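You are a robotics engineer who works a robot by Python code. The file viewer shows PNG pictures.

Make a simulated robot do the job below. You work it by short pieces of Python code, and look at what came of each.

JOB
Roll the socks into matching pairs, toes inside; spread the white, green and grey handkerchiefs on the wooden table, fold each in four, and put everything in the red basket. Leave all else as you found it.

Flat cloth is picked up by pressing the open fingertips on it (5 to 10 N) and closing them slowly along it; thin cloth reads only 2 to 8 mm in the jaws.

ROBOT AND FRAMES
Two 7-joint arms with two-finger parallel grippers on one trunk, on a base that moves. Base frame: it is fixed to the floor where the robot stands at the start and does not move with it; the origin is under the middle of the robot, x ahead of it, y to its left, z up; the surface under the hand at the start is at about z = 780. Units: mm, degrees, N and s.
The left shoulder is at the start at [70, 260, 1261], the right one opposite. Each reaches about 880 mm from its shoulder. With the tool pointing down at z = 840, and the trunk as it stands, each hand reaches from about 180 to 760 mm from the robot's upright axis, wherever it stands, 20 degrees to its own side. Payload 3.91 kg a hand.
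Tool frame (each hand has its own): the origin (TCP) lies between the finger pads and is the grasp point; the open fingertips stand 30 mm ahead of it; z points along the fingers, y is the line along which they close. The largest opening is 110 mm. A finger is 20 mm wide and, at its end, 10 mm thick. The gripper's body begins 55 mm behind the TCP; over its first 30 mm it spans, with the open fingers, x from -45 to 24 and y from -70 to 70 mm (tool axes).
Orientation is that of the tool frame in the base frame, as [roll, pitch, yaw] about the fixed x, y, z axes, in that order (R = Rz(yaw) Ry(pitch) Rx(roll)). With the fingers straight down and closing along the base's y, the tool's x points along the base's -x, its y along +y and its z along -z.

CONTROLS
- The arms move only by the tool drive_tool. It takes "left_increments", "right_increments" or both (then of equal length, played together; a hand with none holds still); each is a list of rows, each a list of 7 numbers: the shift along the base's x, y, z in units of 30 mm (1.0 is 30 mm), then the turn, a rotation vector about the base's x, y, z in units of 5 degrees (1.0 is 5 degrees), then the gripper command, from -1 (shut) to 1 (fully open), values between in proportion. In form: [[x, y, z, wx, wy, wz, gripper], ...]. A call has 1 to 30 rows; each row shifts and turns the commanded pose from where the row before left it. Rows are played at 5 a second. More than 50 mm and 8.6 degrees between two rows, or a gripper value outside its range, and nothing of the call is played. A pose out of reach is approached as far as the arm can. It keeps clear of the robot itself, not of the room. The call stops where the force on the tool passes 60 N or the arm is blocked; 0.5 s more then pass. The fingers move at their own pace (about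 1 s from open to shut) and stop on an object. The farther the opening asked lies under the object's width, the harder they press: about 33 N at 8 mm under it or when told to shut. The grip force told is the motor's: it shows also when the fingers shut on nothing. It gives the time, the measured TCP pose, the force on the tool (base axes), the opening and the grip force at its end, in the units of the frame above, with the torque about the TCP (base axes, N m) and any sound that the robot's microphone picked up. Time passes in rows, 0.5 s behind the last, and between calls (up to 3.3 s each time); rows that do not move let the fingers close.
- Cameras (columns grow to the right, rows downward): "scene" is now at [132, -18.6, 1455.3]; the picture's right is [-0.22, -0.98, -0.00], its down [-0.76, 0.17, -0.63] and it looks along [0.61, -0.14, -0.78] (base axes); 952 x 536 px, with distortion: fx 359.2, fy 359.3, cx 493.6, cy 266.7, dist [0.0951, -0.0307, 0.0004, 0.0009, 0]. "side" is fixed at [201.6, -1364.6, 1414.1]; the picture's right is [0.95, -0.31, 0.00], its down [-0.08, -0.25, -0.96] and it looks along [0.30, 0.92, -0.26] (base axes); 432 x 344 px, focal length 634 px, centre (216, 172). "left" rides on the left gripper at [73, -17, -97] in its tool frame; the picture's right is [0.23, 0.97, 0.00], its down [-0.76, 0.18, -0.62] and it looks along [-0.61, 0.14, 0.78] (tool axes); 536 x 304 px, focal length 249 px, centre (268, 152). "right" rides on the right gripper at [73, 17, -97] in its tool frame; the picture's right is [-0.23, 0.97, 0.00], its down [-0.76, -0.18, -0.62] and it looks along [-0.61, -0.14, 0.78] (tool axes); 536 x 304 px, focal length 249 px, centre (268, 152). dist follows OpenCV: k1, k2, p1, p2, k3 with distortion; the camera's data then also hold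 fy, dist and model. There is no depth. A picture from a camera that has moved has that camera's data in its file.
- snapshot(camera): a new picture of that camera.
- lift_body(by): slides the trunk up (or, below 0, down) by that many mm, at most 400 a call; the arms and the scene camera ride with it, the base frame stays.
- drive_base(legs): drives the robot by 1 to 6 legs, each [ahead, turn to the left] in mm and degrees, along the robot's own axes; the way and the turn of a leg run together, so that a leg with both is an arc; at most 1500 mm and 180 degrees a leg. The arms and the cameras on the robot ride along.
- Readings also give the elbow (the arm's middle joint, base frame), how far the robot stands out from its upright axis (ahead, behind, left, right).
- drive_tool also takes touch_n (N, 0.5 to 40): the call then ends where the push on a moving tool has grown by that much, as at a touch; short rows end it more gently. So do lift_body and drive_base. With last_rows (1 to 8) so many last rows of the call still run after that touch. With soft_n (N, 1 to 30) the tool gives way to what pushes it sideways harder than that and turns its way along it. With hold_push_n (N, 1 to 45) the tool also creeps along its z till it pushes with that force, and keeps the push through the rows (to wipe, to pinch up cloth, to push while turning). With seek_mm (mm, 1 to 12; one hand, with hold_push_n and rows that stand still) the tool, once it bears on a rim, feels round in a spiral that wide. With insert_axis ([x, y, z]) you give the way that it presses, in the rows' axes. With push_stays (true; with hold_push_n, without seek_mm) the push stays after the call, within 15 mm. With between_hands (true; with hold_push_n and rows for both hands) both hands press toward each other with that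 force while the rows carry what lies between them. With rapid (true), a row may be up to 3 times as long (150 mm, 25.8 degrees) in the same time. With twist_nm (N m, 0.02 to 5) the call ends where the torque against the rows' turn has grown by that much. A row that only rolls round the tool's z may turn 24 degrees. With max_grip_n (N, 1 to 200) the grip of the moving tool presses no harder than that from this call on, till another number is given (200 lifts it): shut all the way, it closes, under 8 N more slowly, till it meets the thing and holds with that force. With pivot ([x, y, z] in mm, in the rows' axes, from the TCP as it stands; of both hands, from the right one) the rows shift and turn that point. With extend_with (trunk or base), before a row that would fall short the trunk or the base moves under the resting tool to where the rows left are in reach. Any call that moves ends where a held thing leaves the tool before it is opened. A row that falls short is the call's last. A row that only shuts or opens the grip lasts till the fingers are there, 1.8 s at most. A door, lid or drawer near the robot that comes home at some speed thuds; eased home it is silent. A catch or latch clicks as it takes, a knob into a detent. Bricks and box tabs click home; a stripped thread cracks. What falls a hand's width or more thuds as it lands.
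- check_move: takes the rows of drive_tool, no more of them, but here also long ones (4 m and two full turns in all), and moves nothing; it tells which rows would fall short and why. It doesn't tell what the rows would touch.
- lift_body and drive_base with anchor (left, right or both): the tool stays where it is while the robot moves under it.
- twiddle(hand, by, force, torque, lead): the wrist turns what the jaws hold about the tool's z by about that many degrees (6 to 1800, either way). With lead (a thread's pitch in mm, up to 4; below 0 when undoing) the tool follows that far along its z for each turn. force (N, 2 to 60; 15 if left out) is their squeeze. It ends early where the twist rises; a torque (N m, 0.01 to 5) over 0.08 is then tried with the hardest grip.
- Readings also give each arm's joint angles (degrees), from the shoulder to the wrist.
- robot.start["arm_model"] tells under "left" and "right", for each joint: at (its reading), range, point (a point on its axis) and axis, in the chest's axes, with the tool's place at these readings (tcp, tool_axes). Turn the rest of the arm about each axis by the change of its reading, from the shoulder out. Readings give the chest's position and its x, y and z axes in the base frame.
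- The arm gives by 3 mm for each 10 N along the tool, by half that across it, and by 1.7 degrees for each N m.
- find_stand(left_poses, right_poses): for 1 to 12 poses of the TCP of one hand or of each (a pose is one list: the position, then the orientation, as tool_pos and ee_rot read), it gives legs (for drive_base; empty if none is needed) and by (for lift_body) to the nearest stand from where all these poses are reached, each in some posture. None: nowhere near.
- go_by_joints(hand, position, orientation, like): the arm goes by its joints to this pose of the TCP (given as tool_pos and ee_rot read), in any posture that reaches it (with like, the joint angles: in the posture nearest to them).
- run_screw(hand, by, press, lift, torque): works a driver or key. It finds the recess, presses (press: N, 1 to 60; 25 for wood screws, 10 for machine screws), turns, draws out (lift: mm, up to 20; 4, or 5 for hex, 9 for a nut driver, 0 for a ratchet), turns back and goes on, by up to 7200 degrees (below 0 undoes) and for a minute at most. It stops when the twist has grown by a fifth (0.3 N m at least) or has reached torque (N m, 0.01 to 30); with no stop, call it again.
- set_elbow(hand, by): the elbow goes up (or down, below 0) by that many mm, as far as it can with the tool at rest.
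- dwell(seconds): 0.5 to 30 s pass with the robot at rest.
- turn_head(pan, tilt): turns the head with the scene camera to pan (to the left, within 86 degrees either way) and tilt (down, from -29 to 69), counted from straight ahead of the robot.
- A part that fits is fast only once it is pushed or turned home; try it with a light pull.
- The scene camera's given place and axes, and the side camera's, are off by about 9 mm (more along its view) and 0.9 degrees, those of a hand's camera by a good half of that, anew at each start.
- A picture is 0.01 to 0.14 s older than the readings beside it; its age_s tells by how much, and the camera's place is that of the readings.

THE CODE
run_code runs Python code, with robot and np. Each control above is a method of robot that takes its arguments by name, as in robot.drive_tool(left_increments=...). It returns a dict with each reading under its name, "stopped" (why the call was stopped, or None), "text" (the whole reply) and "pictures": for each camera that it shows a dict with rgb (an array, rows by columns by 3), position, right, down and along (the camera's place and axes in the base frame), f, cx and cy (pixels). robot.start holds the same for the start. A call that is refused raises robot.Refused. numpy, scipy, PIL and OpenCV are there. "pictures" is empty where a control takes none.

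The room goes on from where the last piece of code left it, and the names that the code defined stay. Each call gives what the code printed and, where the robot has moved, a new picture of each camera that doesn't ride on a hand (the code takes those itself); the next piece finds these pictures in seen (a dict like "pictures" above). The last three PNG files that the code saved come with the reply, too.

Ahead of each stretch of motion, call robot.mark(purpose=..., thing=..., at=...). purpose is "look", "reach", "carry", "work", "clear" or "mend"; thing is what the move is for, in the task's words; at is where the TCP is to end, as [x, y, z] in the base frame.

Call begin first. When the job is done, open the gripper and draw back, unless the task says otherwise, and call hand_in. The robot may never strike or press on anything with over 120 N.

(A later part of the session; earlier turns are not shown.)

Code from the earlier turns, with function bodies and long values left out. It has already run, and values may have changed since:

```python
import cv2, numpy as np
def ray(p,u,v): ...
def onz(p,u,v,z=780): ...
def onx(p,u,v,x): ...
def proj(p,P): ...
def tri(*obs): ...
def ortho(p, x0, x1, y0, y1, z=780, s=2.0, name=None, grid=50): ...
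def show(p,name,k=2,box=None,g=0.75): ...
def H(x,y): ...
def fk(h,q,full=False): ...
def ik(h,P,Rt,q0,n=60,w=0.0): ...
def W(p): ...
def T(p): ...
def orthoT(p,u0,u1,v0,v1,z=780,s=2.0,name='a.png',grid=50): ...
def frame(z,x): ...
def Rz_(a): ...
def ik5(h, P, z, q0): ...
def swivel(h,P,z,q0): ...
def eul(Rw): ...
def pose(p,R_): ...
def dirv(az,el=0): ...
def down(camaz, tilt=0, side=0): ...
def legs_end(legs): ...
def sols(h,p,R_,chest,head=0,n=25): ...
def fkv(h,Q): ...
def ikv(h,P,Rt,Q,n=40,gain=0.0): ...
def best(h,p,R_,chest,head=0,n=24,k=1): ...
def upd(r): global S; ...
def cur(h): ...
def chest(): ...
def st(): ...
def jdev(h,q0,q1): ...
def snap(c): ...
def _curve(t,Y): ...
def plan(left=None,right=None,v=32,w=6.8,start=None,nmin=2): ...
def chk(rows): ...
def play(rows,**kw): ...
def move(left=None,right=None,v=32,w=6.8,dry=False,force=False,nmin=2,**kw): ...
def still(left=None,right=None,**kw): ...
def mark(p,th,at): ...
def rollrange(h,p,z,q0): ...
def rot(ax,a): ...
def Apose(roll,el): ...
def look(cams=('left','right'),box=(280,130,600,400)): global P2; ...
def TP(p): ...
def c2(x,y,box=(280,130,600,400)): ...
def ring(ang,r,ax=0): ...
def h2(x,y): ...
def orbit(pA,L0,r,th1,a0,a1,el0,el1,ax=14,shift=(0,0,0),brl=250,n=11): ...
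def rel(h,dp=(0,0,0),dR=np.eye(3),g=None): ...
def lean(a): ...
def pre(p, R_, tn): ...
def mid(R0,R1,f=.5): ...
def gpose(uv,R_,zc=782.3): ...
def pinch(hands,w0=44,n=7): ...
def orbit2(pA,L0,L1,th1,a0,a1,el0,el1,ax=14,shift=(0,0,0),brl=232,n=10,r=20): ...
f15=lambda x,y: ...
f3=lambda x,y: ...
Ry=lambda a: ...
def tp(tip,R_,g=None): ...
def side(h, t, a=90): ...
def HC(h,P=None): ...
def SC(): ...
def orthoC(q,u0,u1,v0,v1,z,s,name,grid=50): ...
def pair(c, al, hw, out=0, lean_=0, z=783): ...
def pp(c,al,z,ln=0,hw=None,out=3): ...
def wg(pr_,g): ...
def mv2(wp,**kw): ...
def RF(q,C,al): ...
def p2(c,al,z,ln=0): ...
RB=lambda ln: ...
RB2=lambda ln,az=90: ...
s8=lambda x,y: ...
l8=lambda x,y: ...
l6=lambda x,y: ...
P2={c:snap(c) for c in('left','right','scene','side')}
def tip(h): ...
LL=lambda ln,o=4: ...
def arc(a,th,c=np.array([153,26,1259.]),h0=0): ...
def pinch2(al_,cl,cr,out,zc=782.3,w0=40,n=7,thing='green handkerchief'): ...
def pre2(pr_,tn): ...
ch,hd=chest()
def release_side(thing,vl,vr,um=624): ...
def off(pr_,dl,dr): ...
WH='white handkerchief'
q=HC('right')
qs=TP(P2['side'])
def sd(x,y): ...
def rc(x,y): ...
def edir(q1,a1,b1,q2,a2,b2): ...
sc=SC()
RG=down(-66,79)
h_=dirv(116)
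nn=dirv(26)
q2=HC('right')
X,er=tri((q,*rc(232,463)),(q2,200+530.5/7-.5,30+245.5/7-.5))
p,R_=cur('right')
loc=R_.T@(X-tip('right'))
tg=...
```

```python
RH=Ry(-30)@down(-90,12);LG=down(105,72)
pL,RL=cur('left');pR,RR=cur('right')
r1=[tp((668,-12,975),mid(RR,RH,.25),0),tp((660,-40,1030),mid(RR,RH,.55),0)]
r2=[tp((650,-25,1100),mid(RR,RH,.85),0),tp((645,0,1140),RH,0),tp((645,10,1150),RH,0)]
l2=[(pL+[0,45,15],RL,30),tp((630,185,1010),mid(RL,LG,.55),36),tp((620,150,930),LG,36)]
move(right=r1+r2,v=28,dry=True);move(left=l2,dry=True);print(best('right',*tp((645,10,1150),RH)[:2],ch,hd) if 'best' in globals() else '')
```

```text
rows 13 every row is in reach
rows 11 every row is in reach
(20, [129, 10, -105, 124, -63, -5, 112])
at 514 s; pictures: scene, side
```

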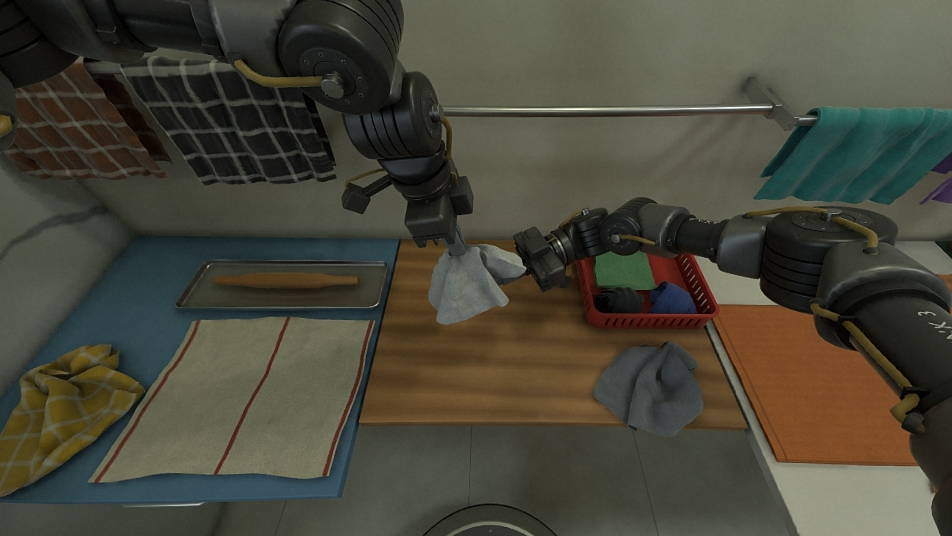

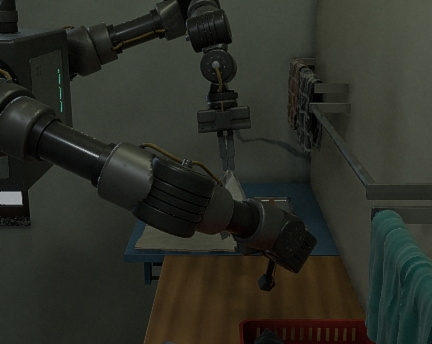

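```python
mark('mend',WH,tp((645,10,1150),RH)[0])
move(left=[(pL,RL,0),(pL+[0,2,0],RL,0),(pL+[0,6,3],RL,24)],right=[tp((668,-8,965),mid(RR,RH,.2),0),tp((662,-30,1010),mid(RR,RH,.45),0),tp((658,-38,1050),mid(RR,RH,.62),0)],v=26)
still(left=[28])
move(left=l2,right=r2,v=28,w=7.5)
st();look(('left','side'),box=(380,100,640,400))
```

```text
> left joints allow a turn about the tool's z of: [270.0, -80.0]
  > right joints allow a turn about the tool's z of: [100.0, -250.0]
  > left joints allow a turn about the tool's z of: [270.0, -80.0]
  > left joints allow a turn about the tool's z of: [230.0, -120.0]
  > right joints allow a turn about the tool's z of: [60.0, -280.0]
t 520.4 stopped None chest [ 153.   26. 1259.] 0.1
  left [612.8 177.3 939.7] z [ 0.24 -0.92 -0.31] x [-0.07  0.3  -0.95] F [ 0.2 -0.5  0.4] open 35.3 grip 0.1 q [61, 57, -101, 112, 0, 13, 55] elb [ 421.  586. 1142.]
  right [ 630.2    4.6 1175.8] z [ 0.49  0.21 -0.85] x [ 0.1  -0.98 -0.18] F [-0.1 -0.4  0. ] open 1.9 grip 32.4 q [128, 10, -104, 123, -64, -5, 113] elb [ 525. -267. 1487.]
at 520 s; pictures: scene, side, a.png, b.png, c.png
```

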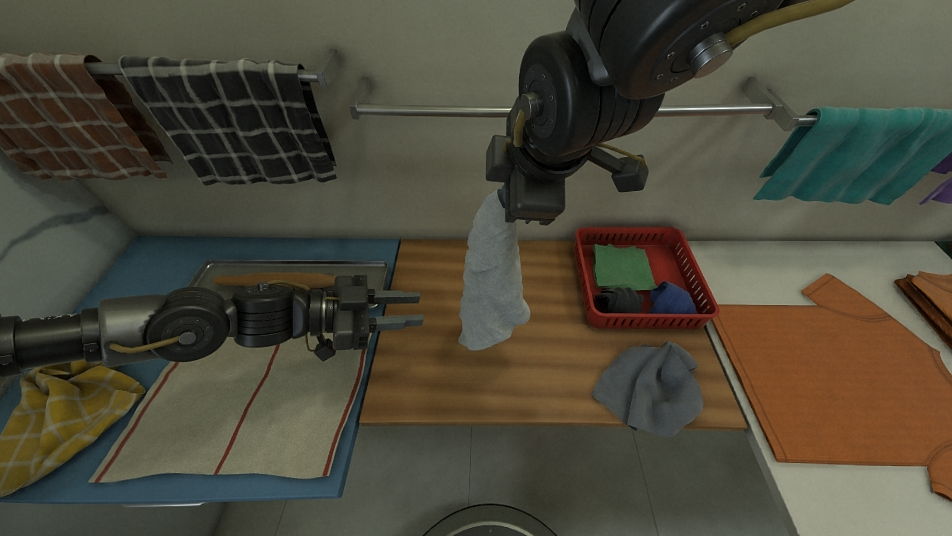

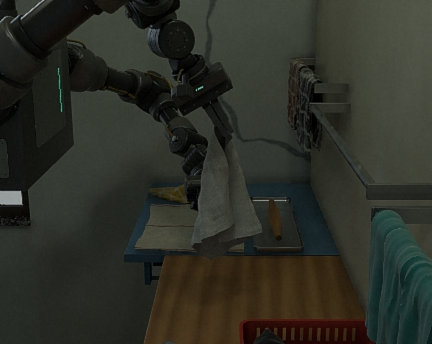

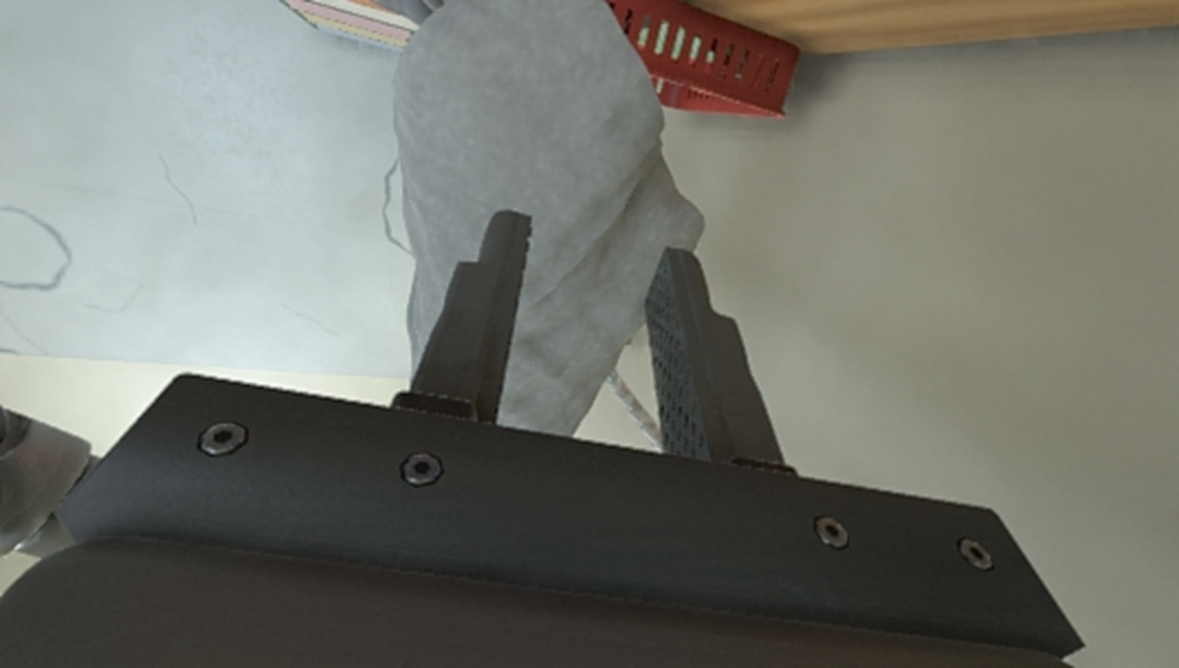

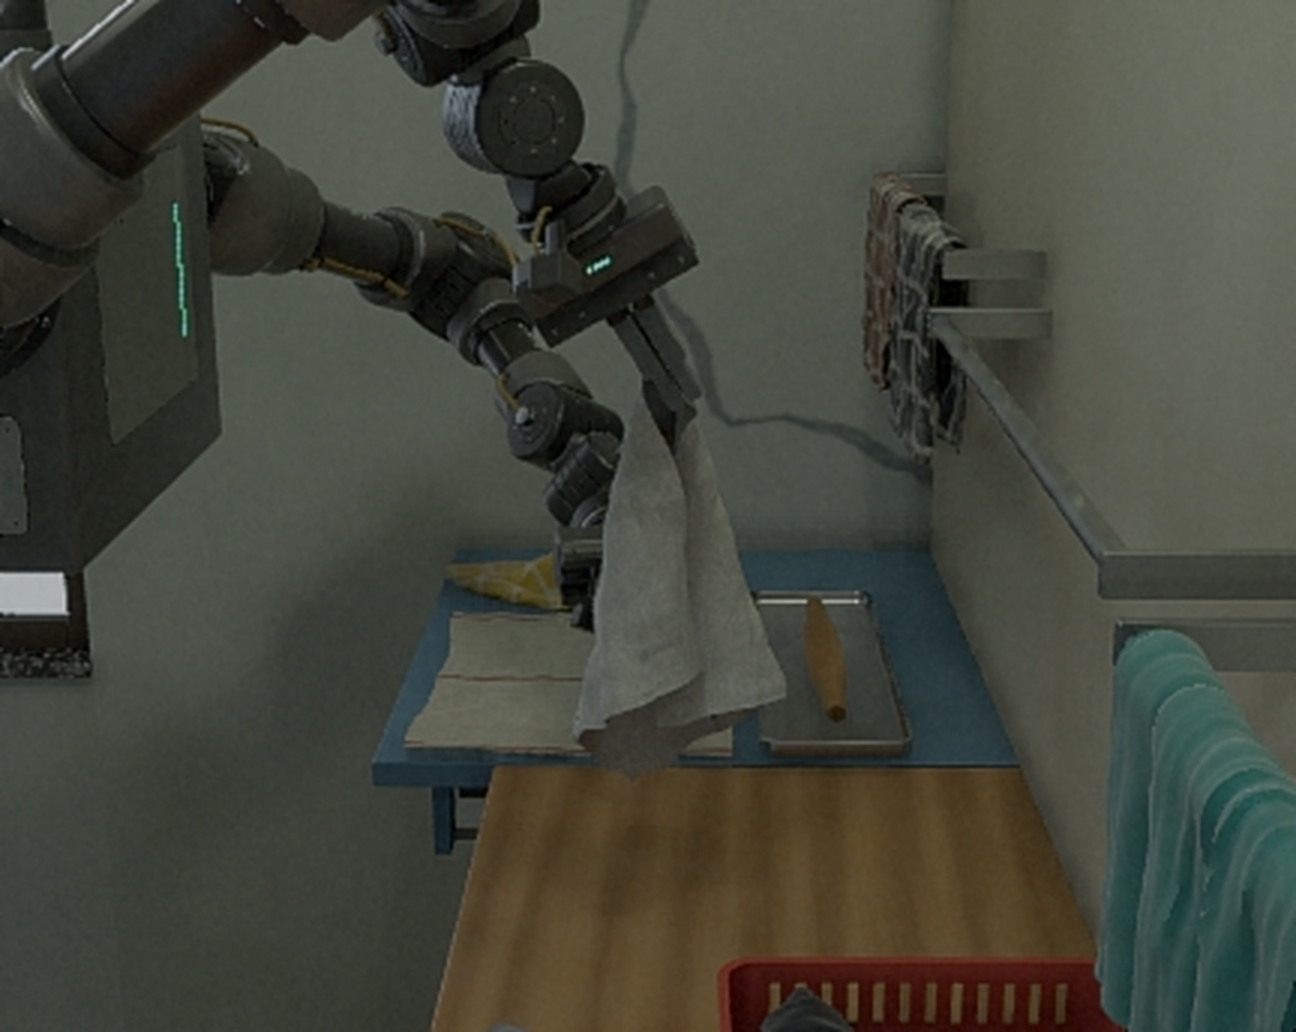

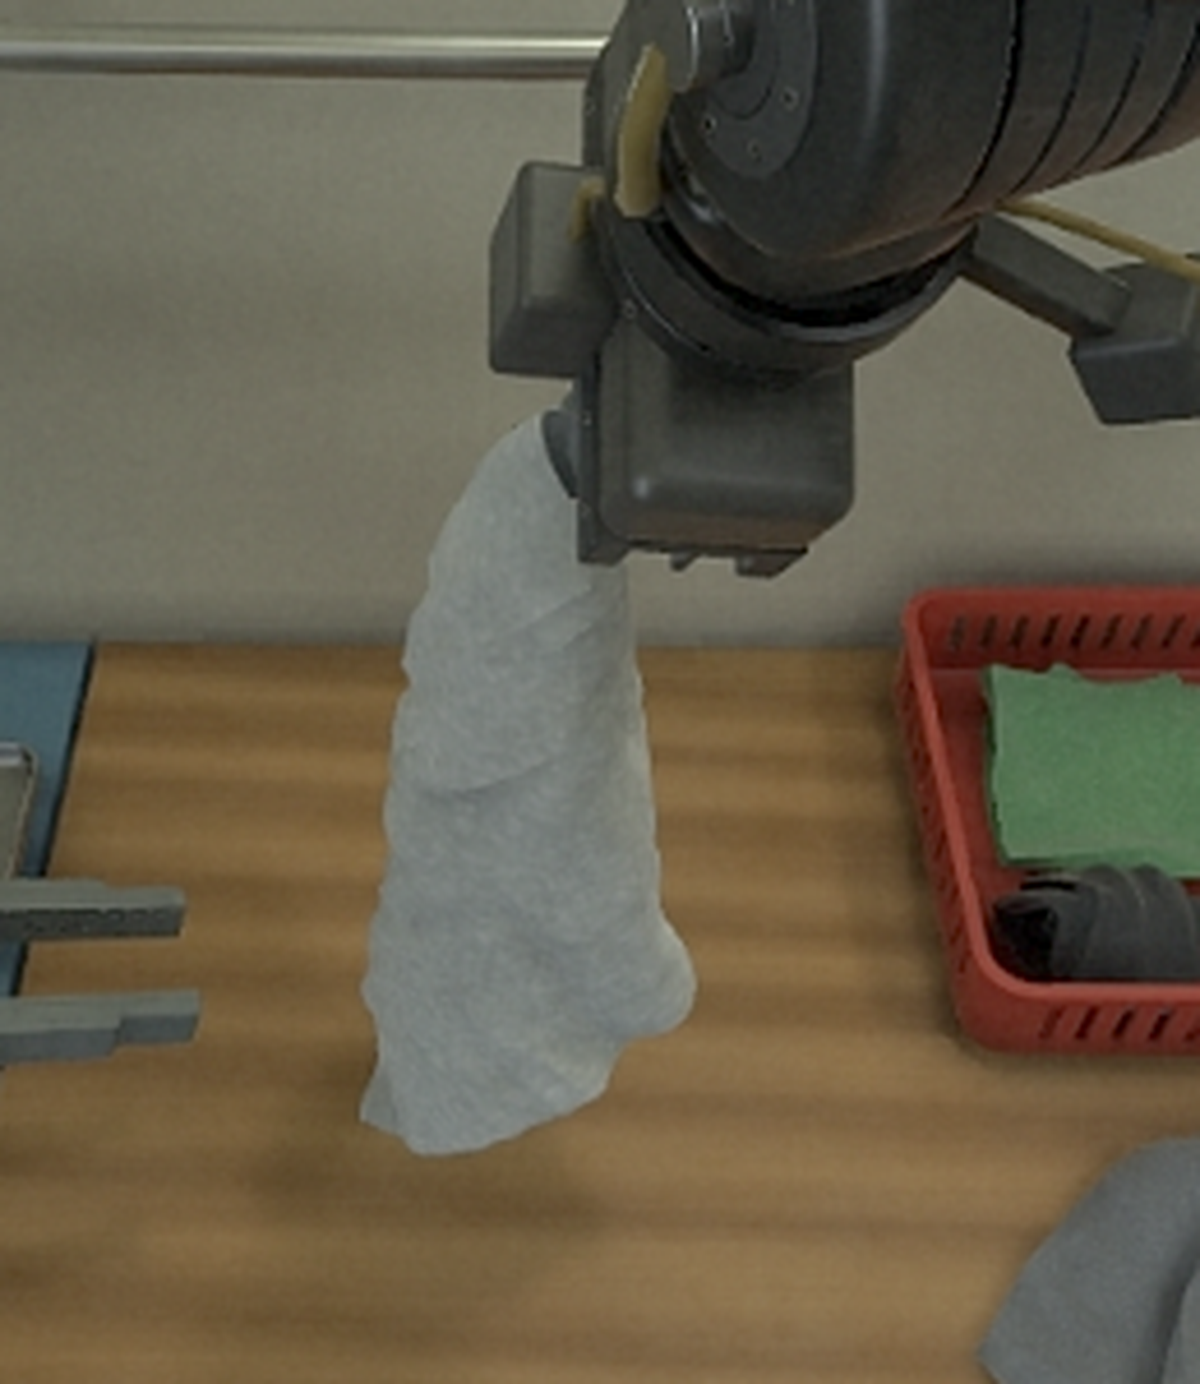

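```python
show(P2['side'],'a.png',8,(175,110,285,275));show(P2['right'],'b.png',2.2);print(tip('right'),proj(TP(P2['side']),tip('right')))
```

```text
[ 644.87113503   10.7969273  1150.37578418] [[229.5895233  136.34517941]]
at 520 s; pictures: a.png, b.png
```

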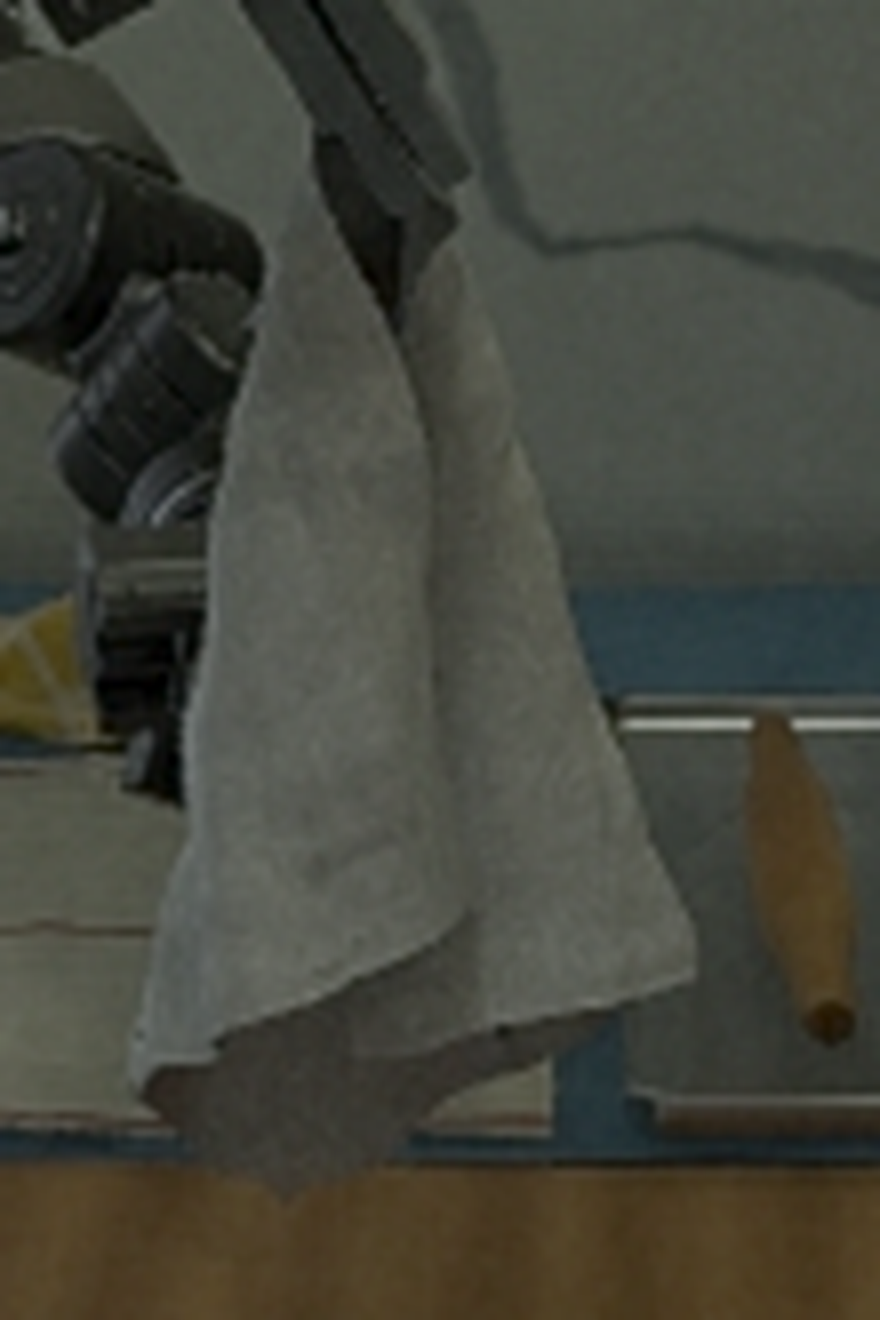

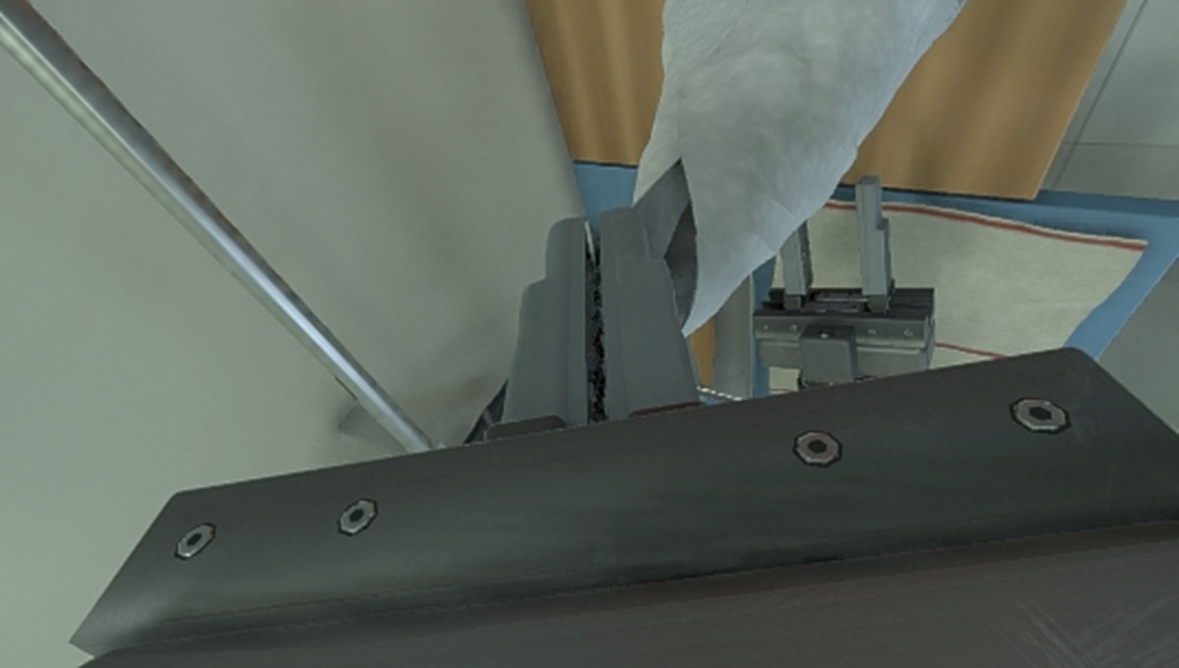

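```python
LG=down(95,76)
mark('mend',WH,tp((630,20,1150),Rz_(100)@RH)[0])
rr=[tp((642,10,1150),Rz_(35)@RH,0),tp((635,10,1150),Rz_(70)@RH,0),tp((628,10,1150),Rz_(100)@RH,0)]
ll=[tp((630,150,938),mid(cur('left')[1],LG,.3),34),tp((642,148,950),mid(cur('left')[1],LG,.7),32),tp((650,140,960),LG,30)]
move(left=ll,right=rr,v=24,w=7)
st();look(('left','side'),box=(380,100,640,400))
```

```text
> left joints allow a turn about the tool's z of: [240.0, -120.0]
  > right joints allow a turn about the tool's z of: [190.0, -180.0]
t 524.0 stopped None chest [ 153.   26. 1259.] 0.1
  left [647.3 168.3 966.6] z [ 0.09 -0.97 -0.24] x [-0.02  0.24 -0.97] F [ 0.1 -0.5  0.3] open 32.2 grip 0.1 q [66, 52, -99, 103, -5, 28, 58] elb [ 454.  567. 1151.]
  right [ 636.9   -3.4 1175.6] z [-0.29  0.45 -0.84] x [ 0.94  0.27 -0.18] F [-0.1 -0.6 -1.2] open 1.9 grip 32.8 q [119, 19, -110, 96, -45, 46, -8] elb [ 550. -328. 1427.]
at 524 s; pictures: scene, side, a.png, b.png, c.png
```

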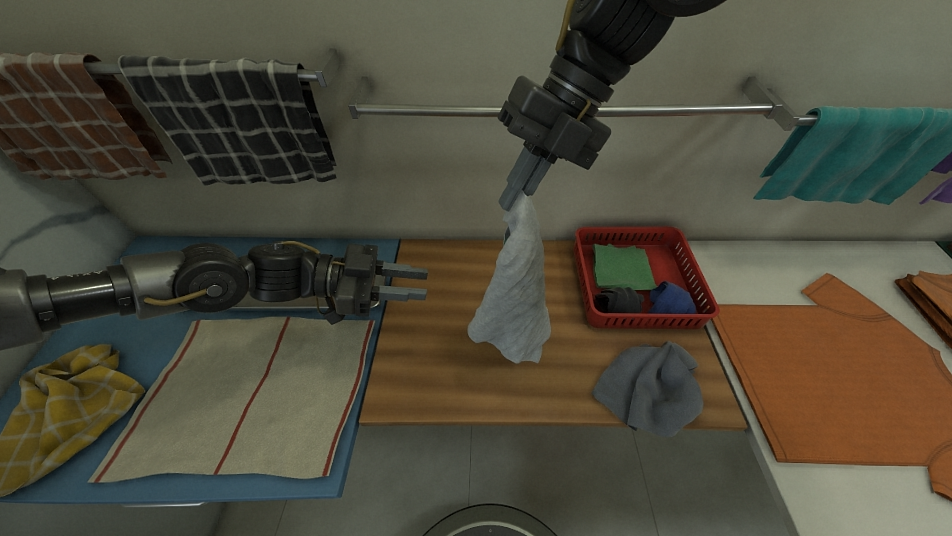

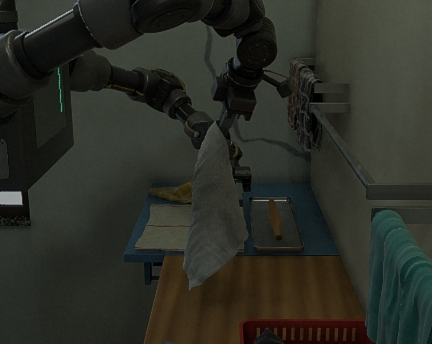

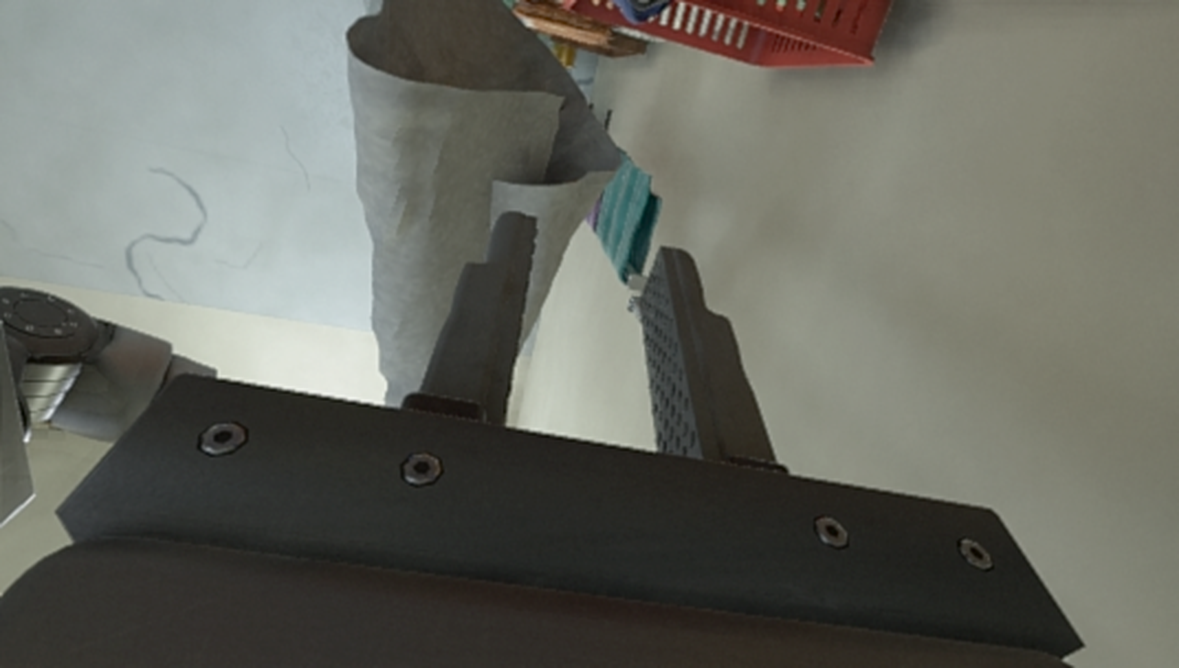

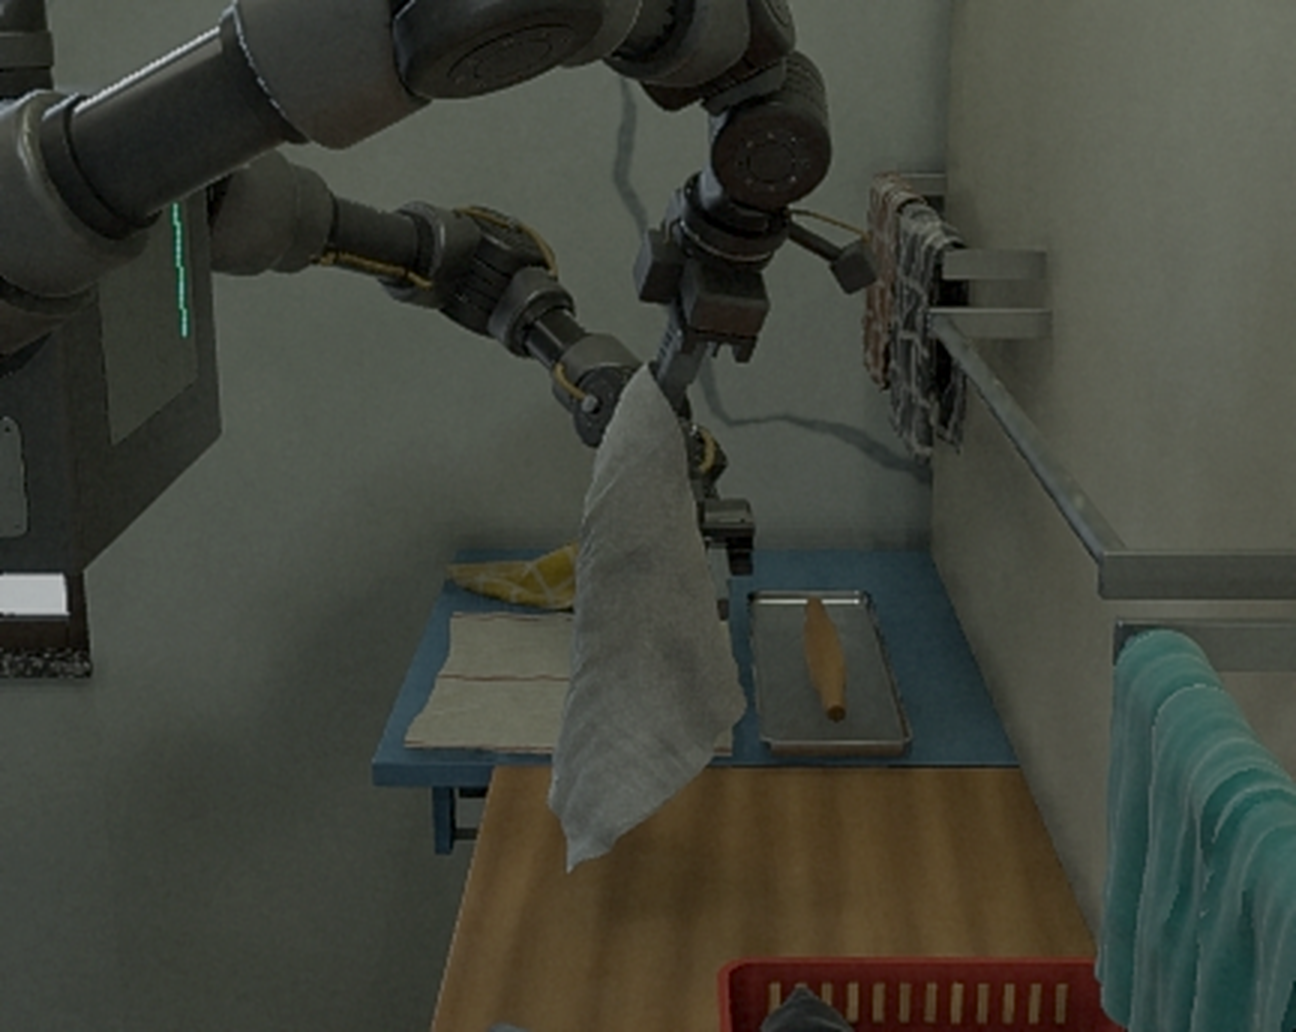

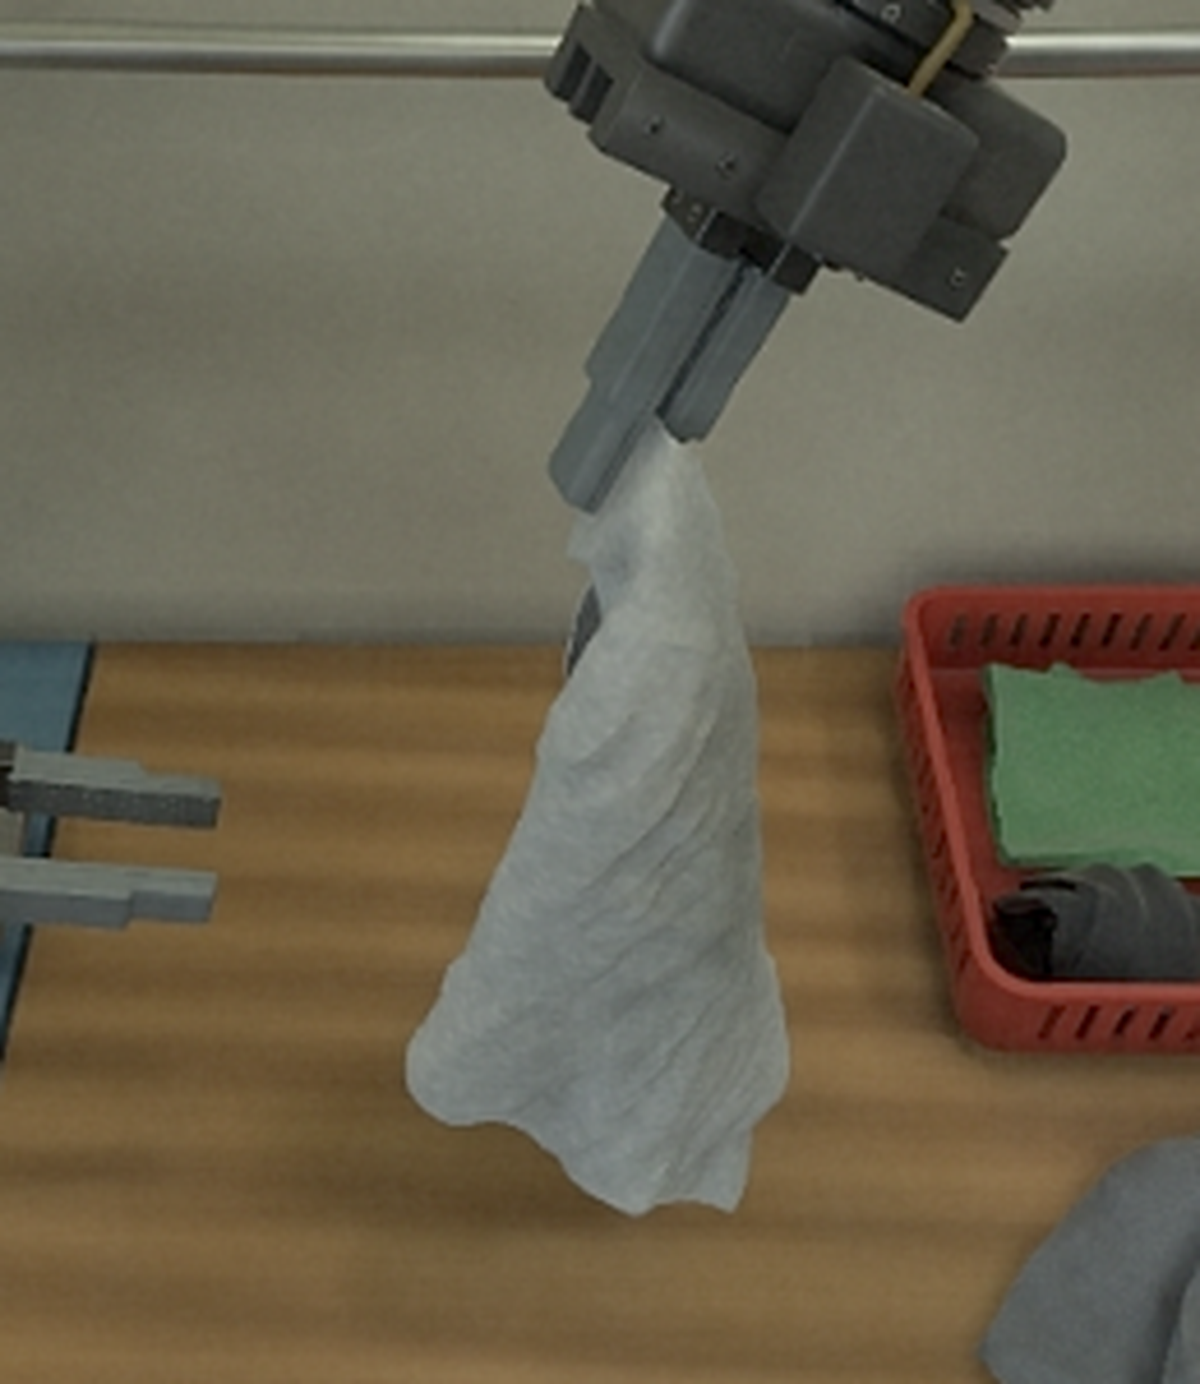

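```python
ql=HC('left');qs=TP(P2['side']);tr1=tip('right');tr0=np.array([644.9,10.8,1150.4])
def turned(q_,a,p0,p1):
    r=dict(q_);Rr=Rz_(a);r['position']=Rr@(q_['position']-p0)+p1
    for k in('right','down','along'):r[k]=Rr@np.array(q_[k])
    return r
s8=lambda x,y:(175+(x+.5)/8-.5+0.4,110+(y+.5)/8-.5+3.0)
for a in(85,100,115):
    qs2=turned(qs,a,tr0,tr1)
    for nm,pl,ps in[('A1',(493,181),(472,910)),('B2',(563,97),(350,1055)),('fold',(625,160),(215,1045))]:
        X,er=tri((ql,*h2(*pl)),(qs2,*s8(*ps)));print(a,nm,X.round(),er,round(np.linalg.norm(X-tr1)))
print('fold now',tri((ql,*h2(626,158)),(qs,(745+.5)/3-.5+.4,(712+.5)/3-.5+3)))
print('lobe now',tri((ql,*h2(347,38)),(SC(),*c2(430,1105,(380,100,640,400)))))
show(P2['left'],'a.png',7,(140,0,310,170))
```

```text
85 A1 [623.  21. 962.] [2.8, 2.8] 189
85 B2 [648. -12. 927.] [2.9, 2.9] 225
85 fold [695. -49. 951.] [1.0, 1.0] 218
100 A1 [623.  20. 963.] [2.4, 2.4] 188
100 B2 [648.  -8. 926.] [1.8, 1.8] 226
100 fold [692. -33. 948.] [1.4, 1.4] 217
115 A1 [623.  19. 963.] [2.1, 2.1] 187
115 B2 [648.  -4. 925.] [1.0, 1.0] 226
115 fold [690. -20. 945.] [3.3, 3.3] 217
fold now (array([686.11300279, -16.05276695, 944.37710251]), [2.6, 2.6])
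lobe now (array([568.08266824,  57.16033839, 921.63743427]), [1.6, 1.6])
at 524 s; pictures: a.png
```

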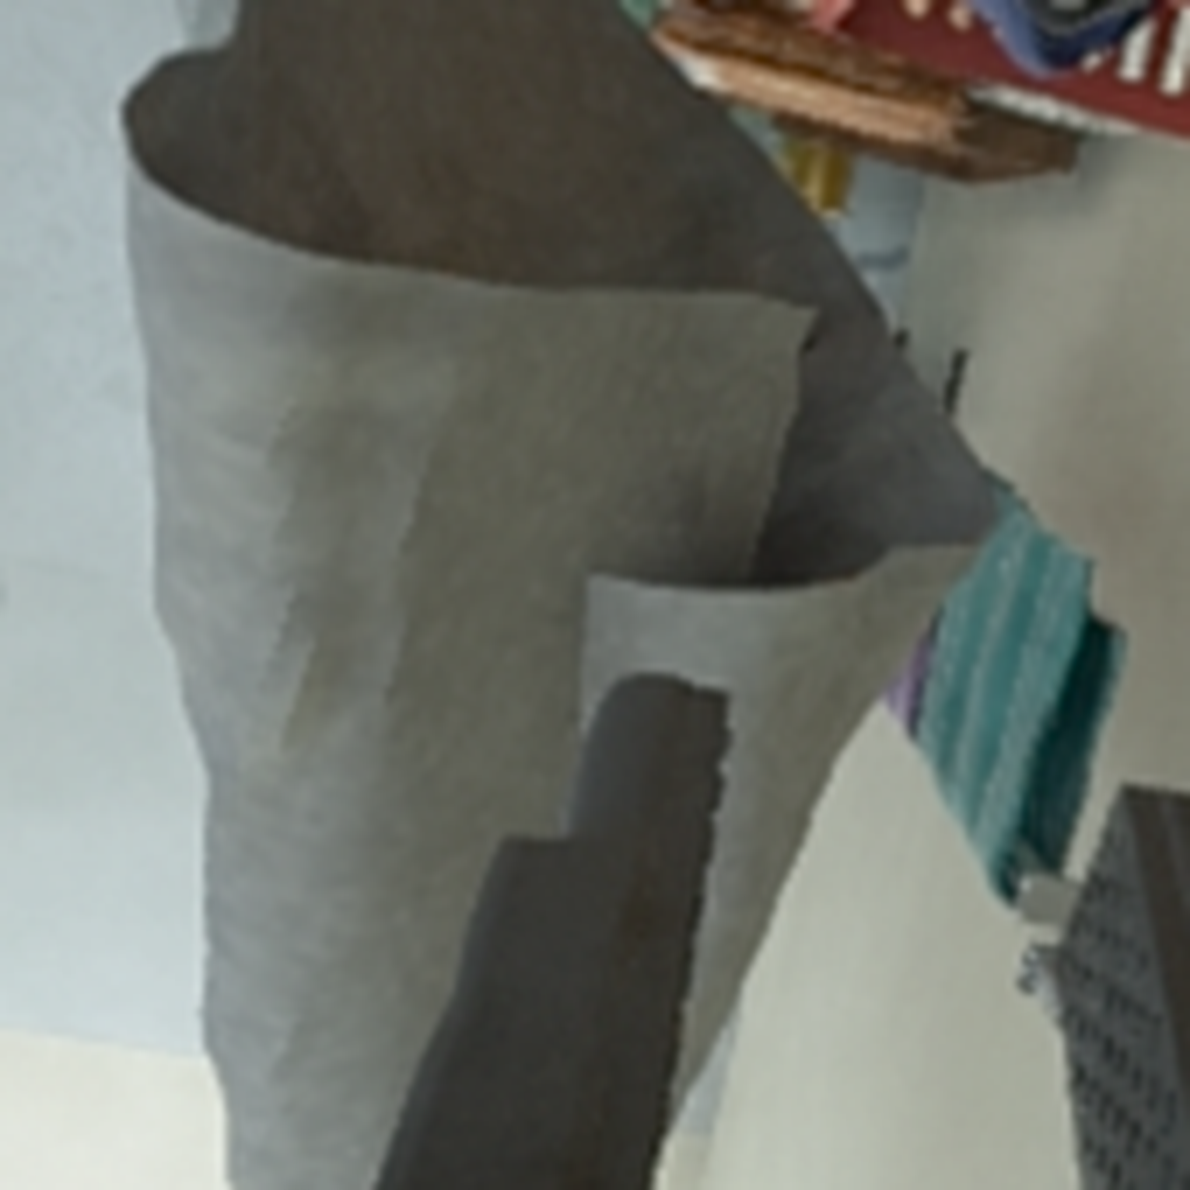

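```python
A1=np.array([623.,20,963]);ROT=-20;tr2=tr1+[22,12,0]
M=lambda p:Rz_(ROT)@(np.array(p)-tr1)+tr2
LG=down(110,78);A1n=M(A1)
so=A1n+13*dirv(20)+[0,0,12]-52*LG[:,2];print(A1n,so)
pR,RR=cur('right')
mark('mend',WH,so-30*LG[:,2])
move(left=[tp((632,122,972),mid(cur('left')[1],LG,.6),32),tp(so,LG,32)],right=[tp((tr1+tr2)/2,Rz_(ROT/2)@RR,0),tp(tr2,Rz_(ROT)@RR,0)],v=16,w=5)
st();look(('left','side'),box=(380,140,600,400))
```

```text
[648.68006207  33.15353242 963.        ] [643.49966464  85.39601457 985.81140792]
  > left joints allow a turn about the tool's z of: [230.0, -110.0]
  > right joints allow a turn about the tool's z of: [170.0, -200.0]
t 525.6 stopped None chest [ 153.   26. 1259.] 0.1
  left [633.8 113.7 992.1] z [ 0.34 -0.92 -0.2 ] x [-0.07  0.19 -0.98] F [ 0.1 -0.5  0.3] open 32.2 grip 0.0 q [61, 50, -96, 117, 5, 0, 60] elb [ 450.  559. 1127.]
  right [ 653.2    6.9 1175.9] z [-0.12  0.52 -0.85] x [ 0.98 -0.07 -0.18] F [ 0.1 -0.5 -0.3] open 1.9 grip 33.3 q [117, 22, -105, 101, -46, 33, 12] elb [ 551. -346. 1415.]
at 526 s; pictures: scene, side, a.png, b.png, c.png
```

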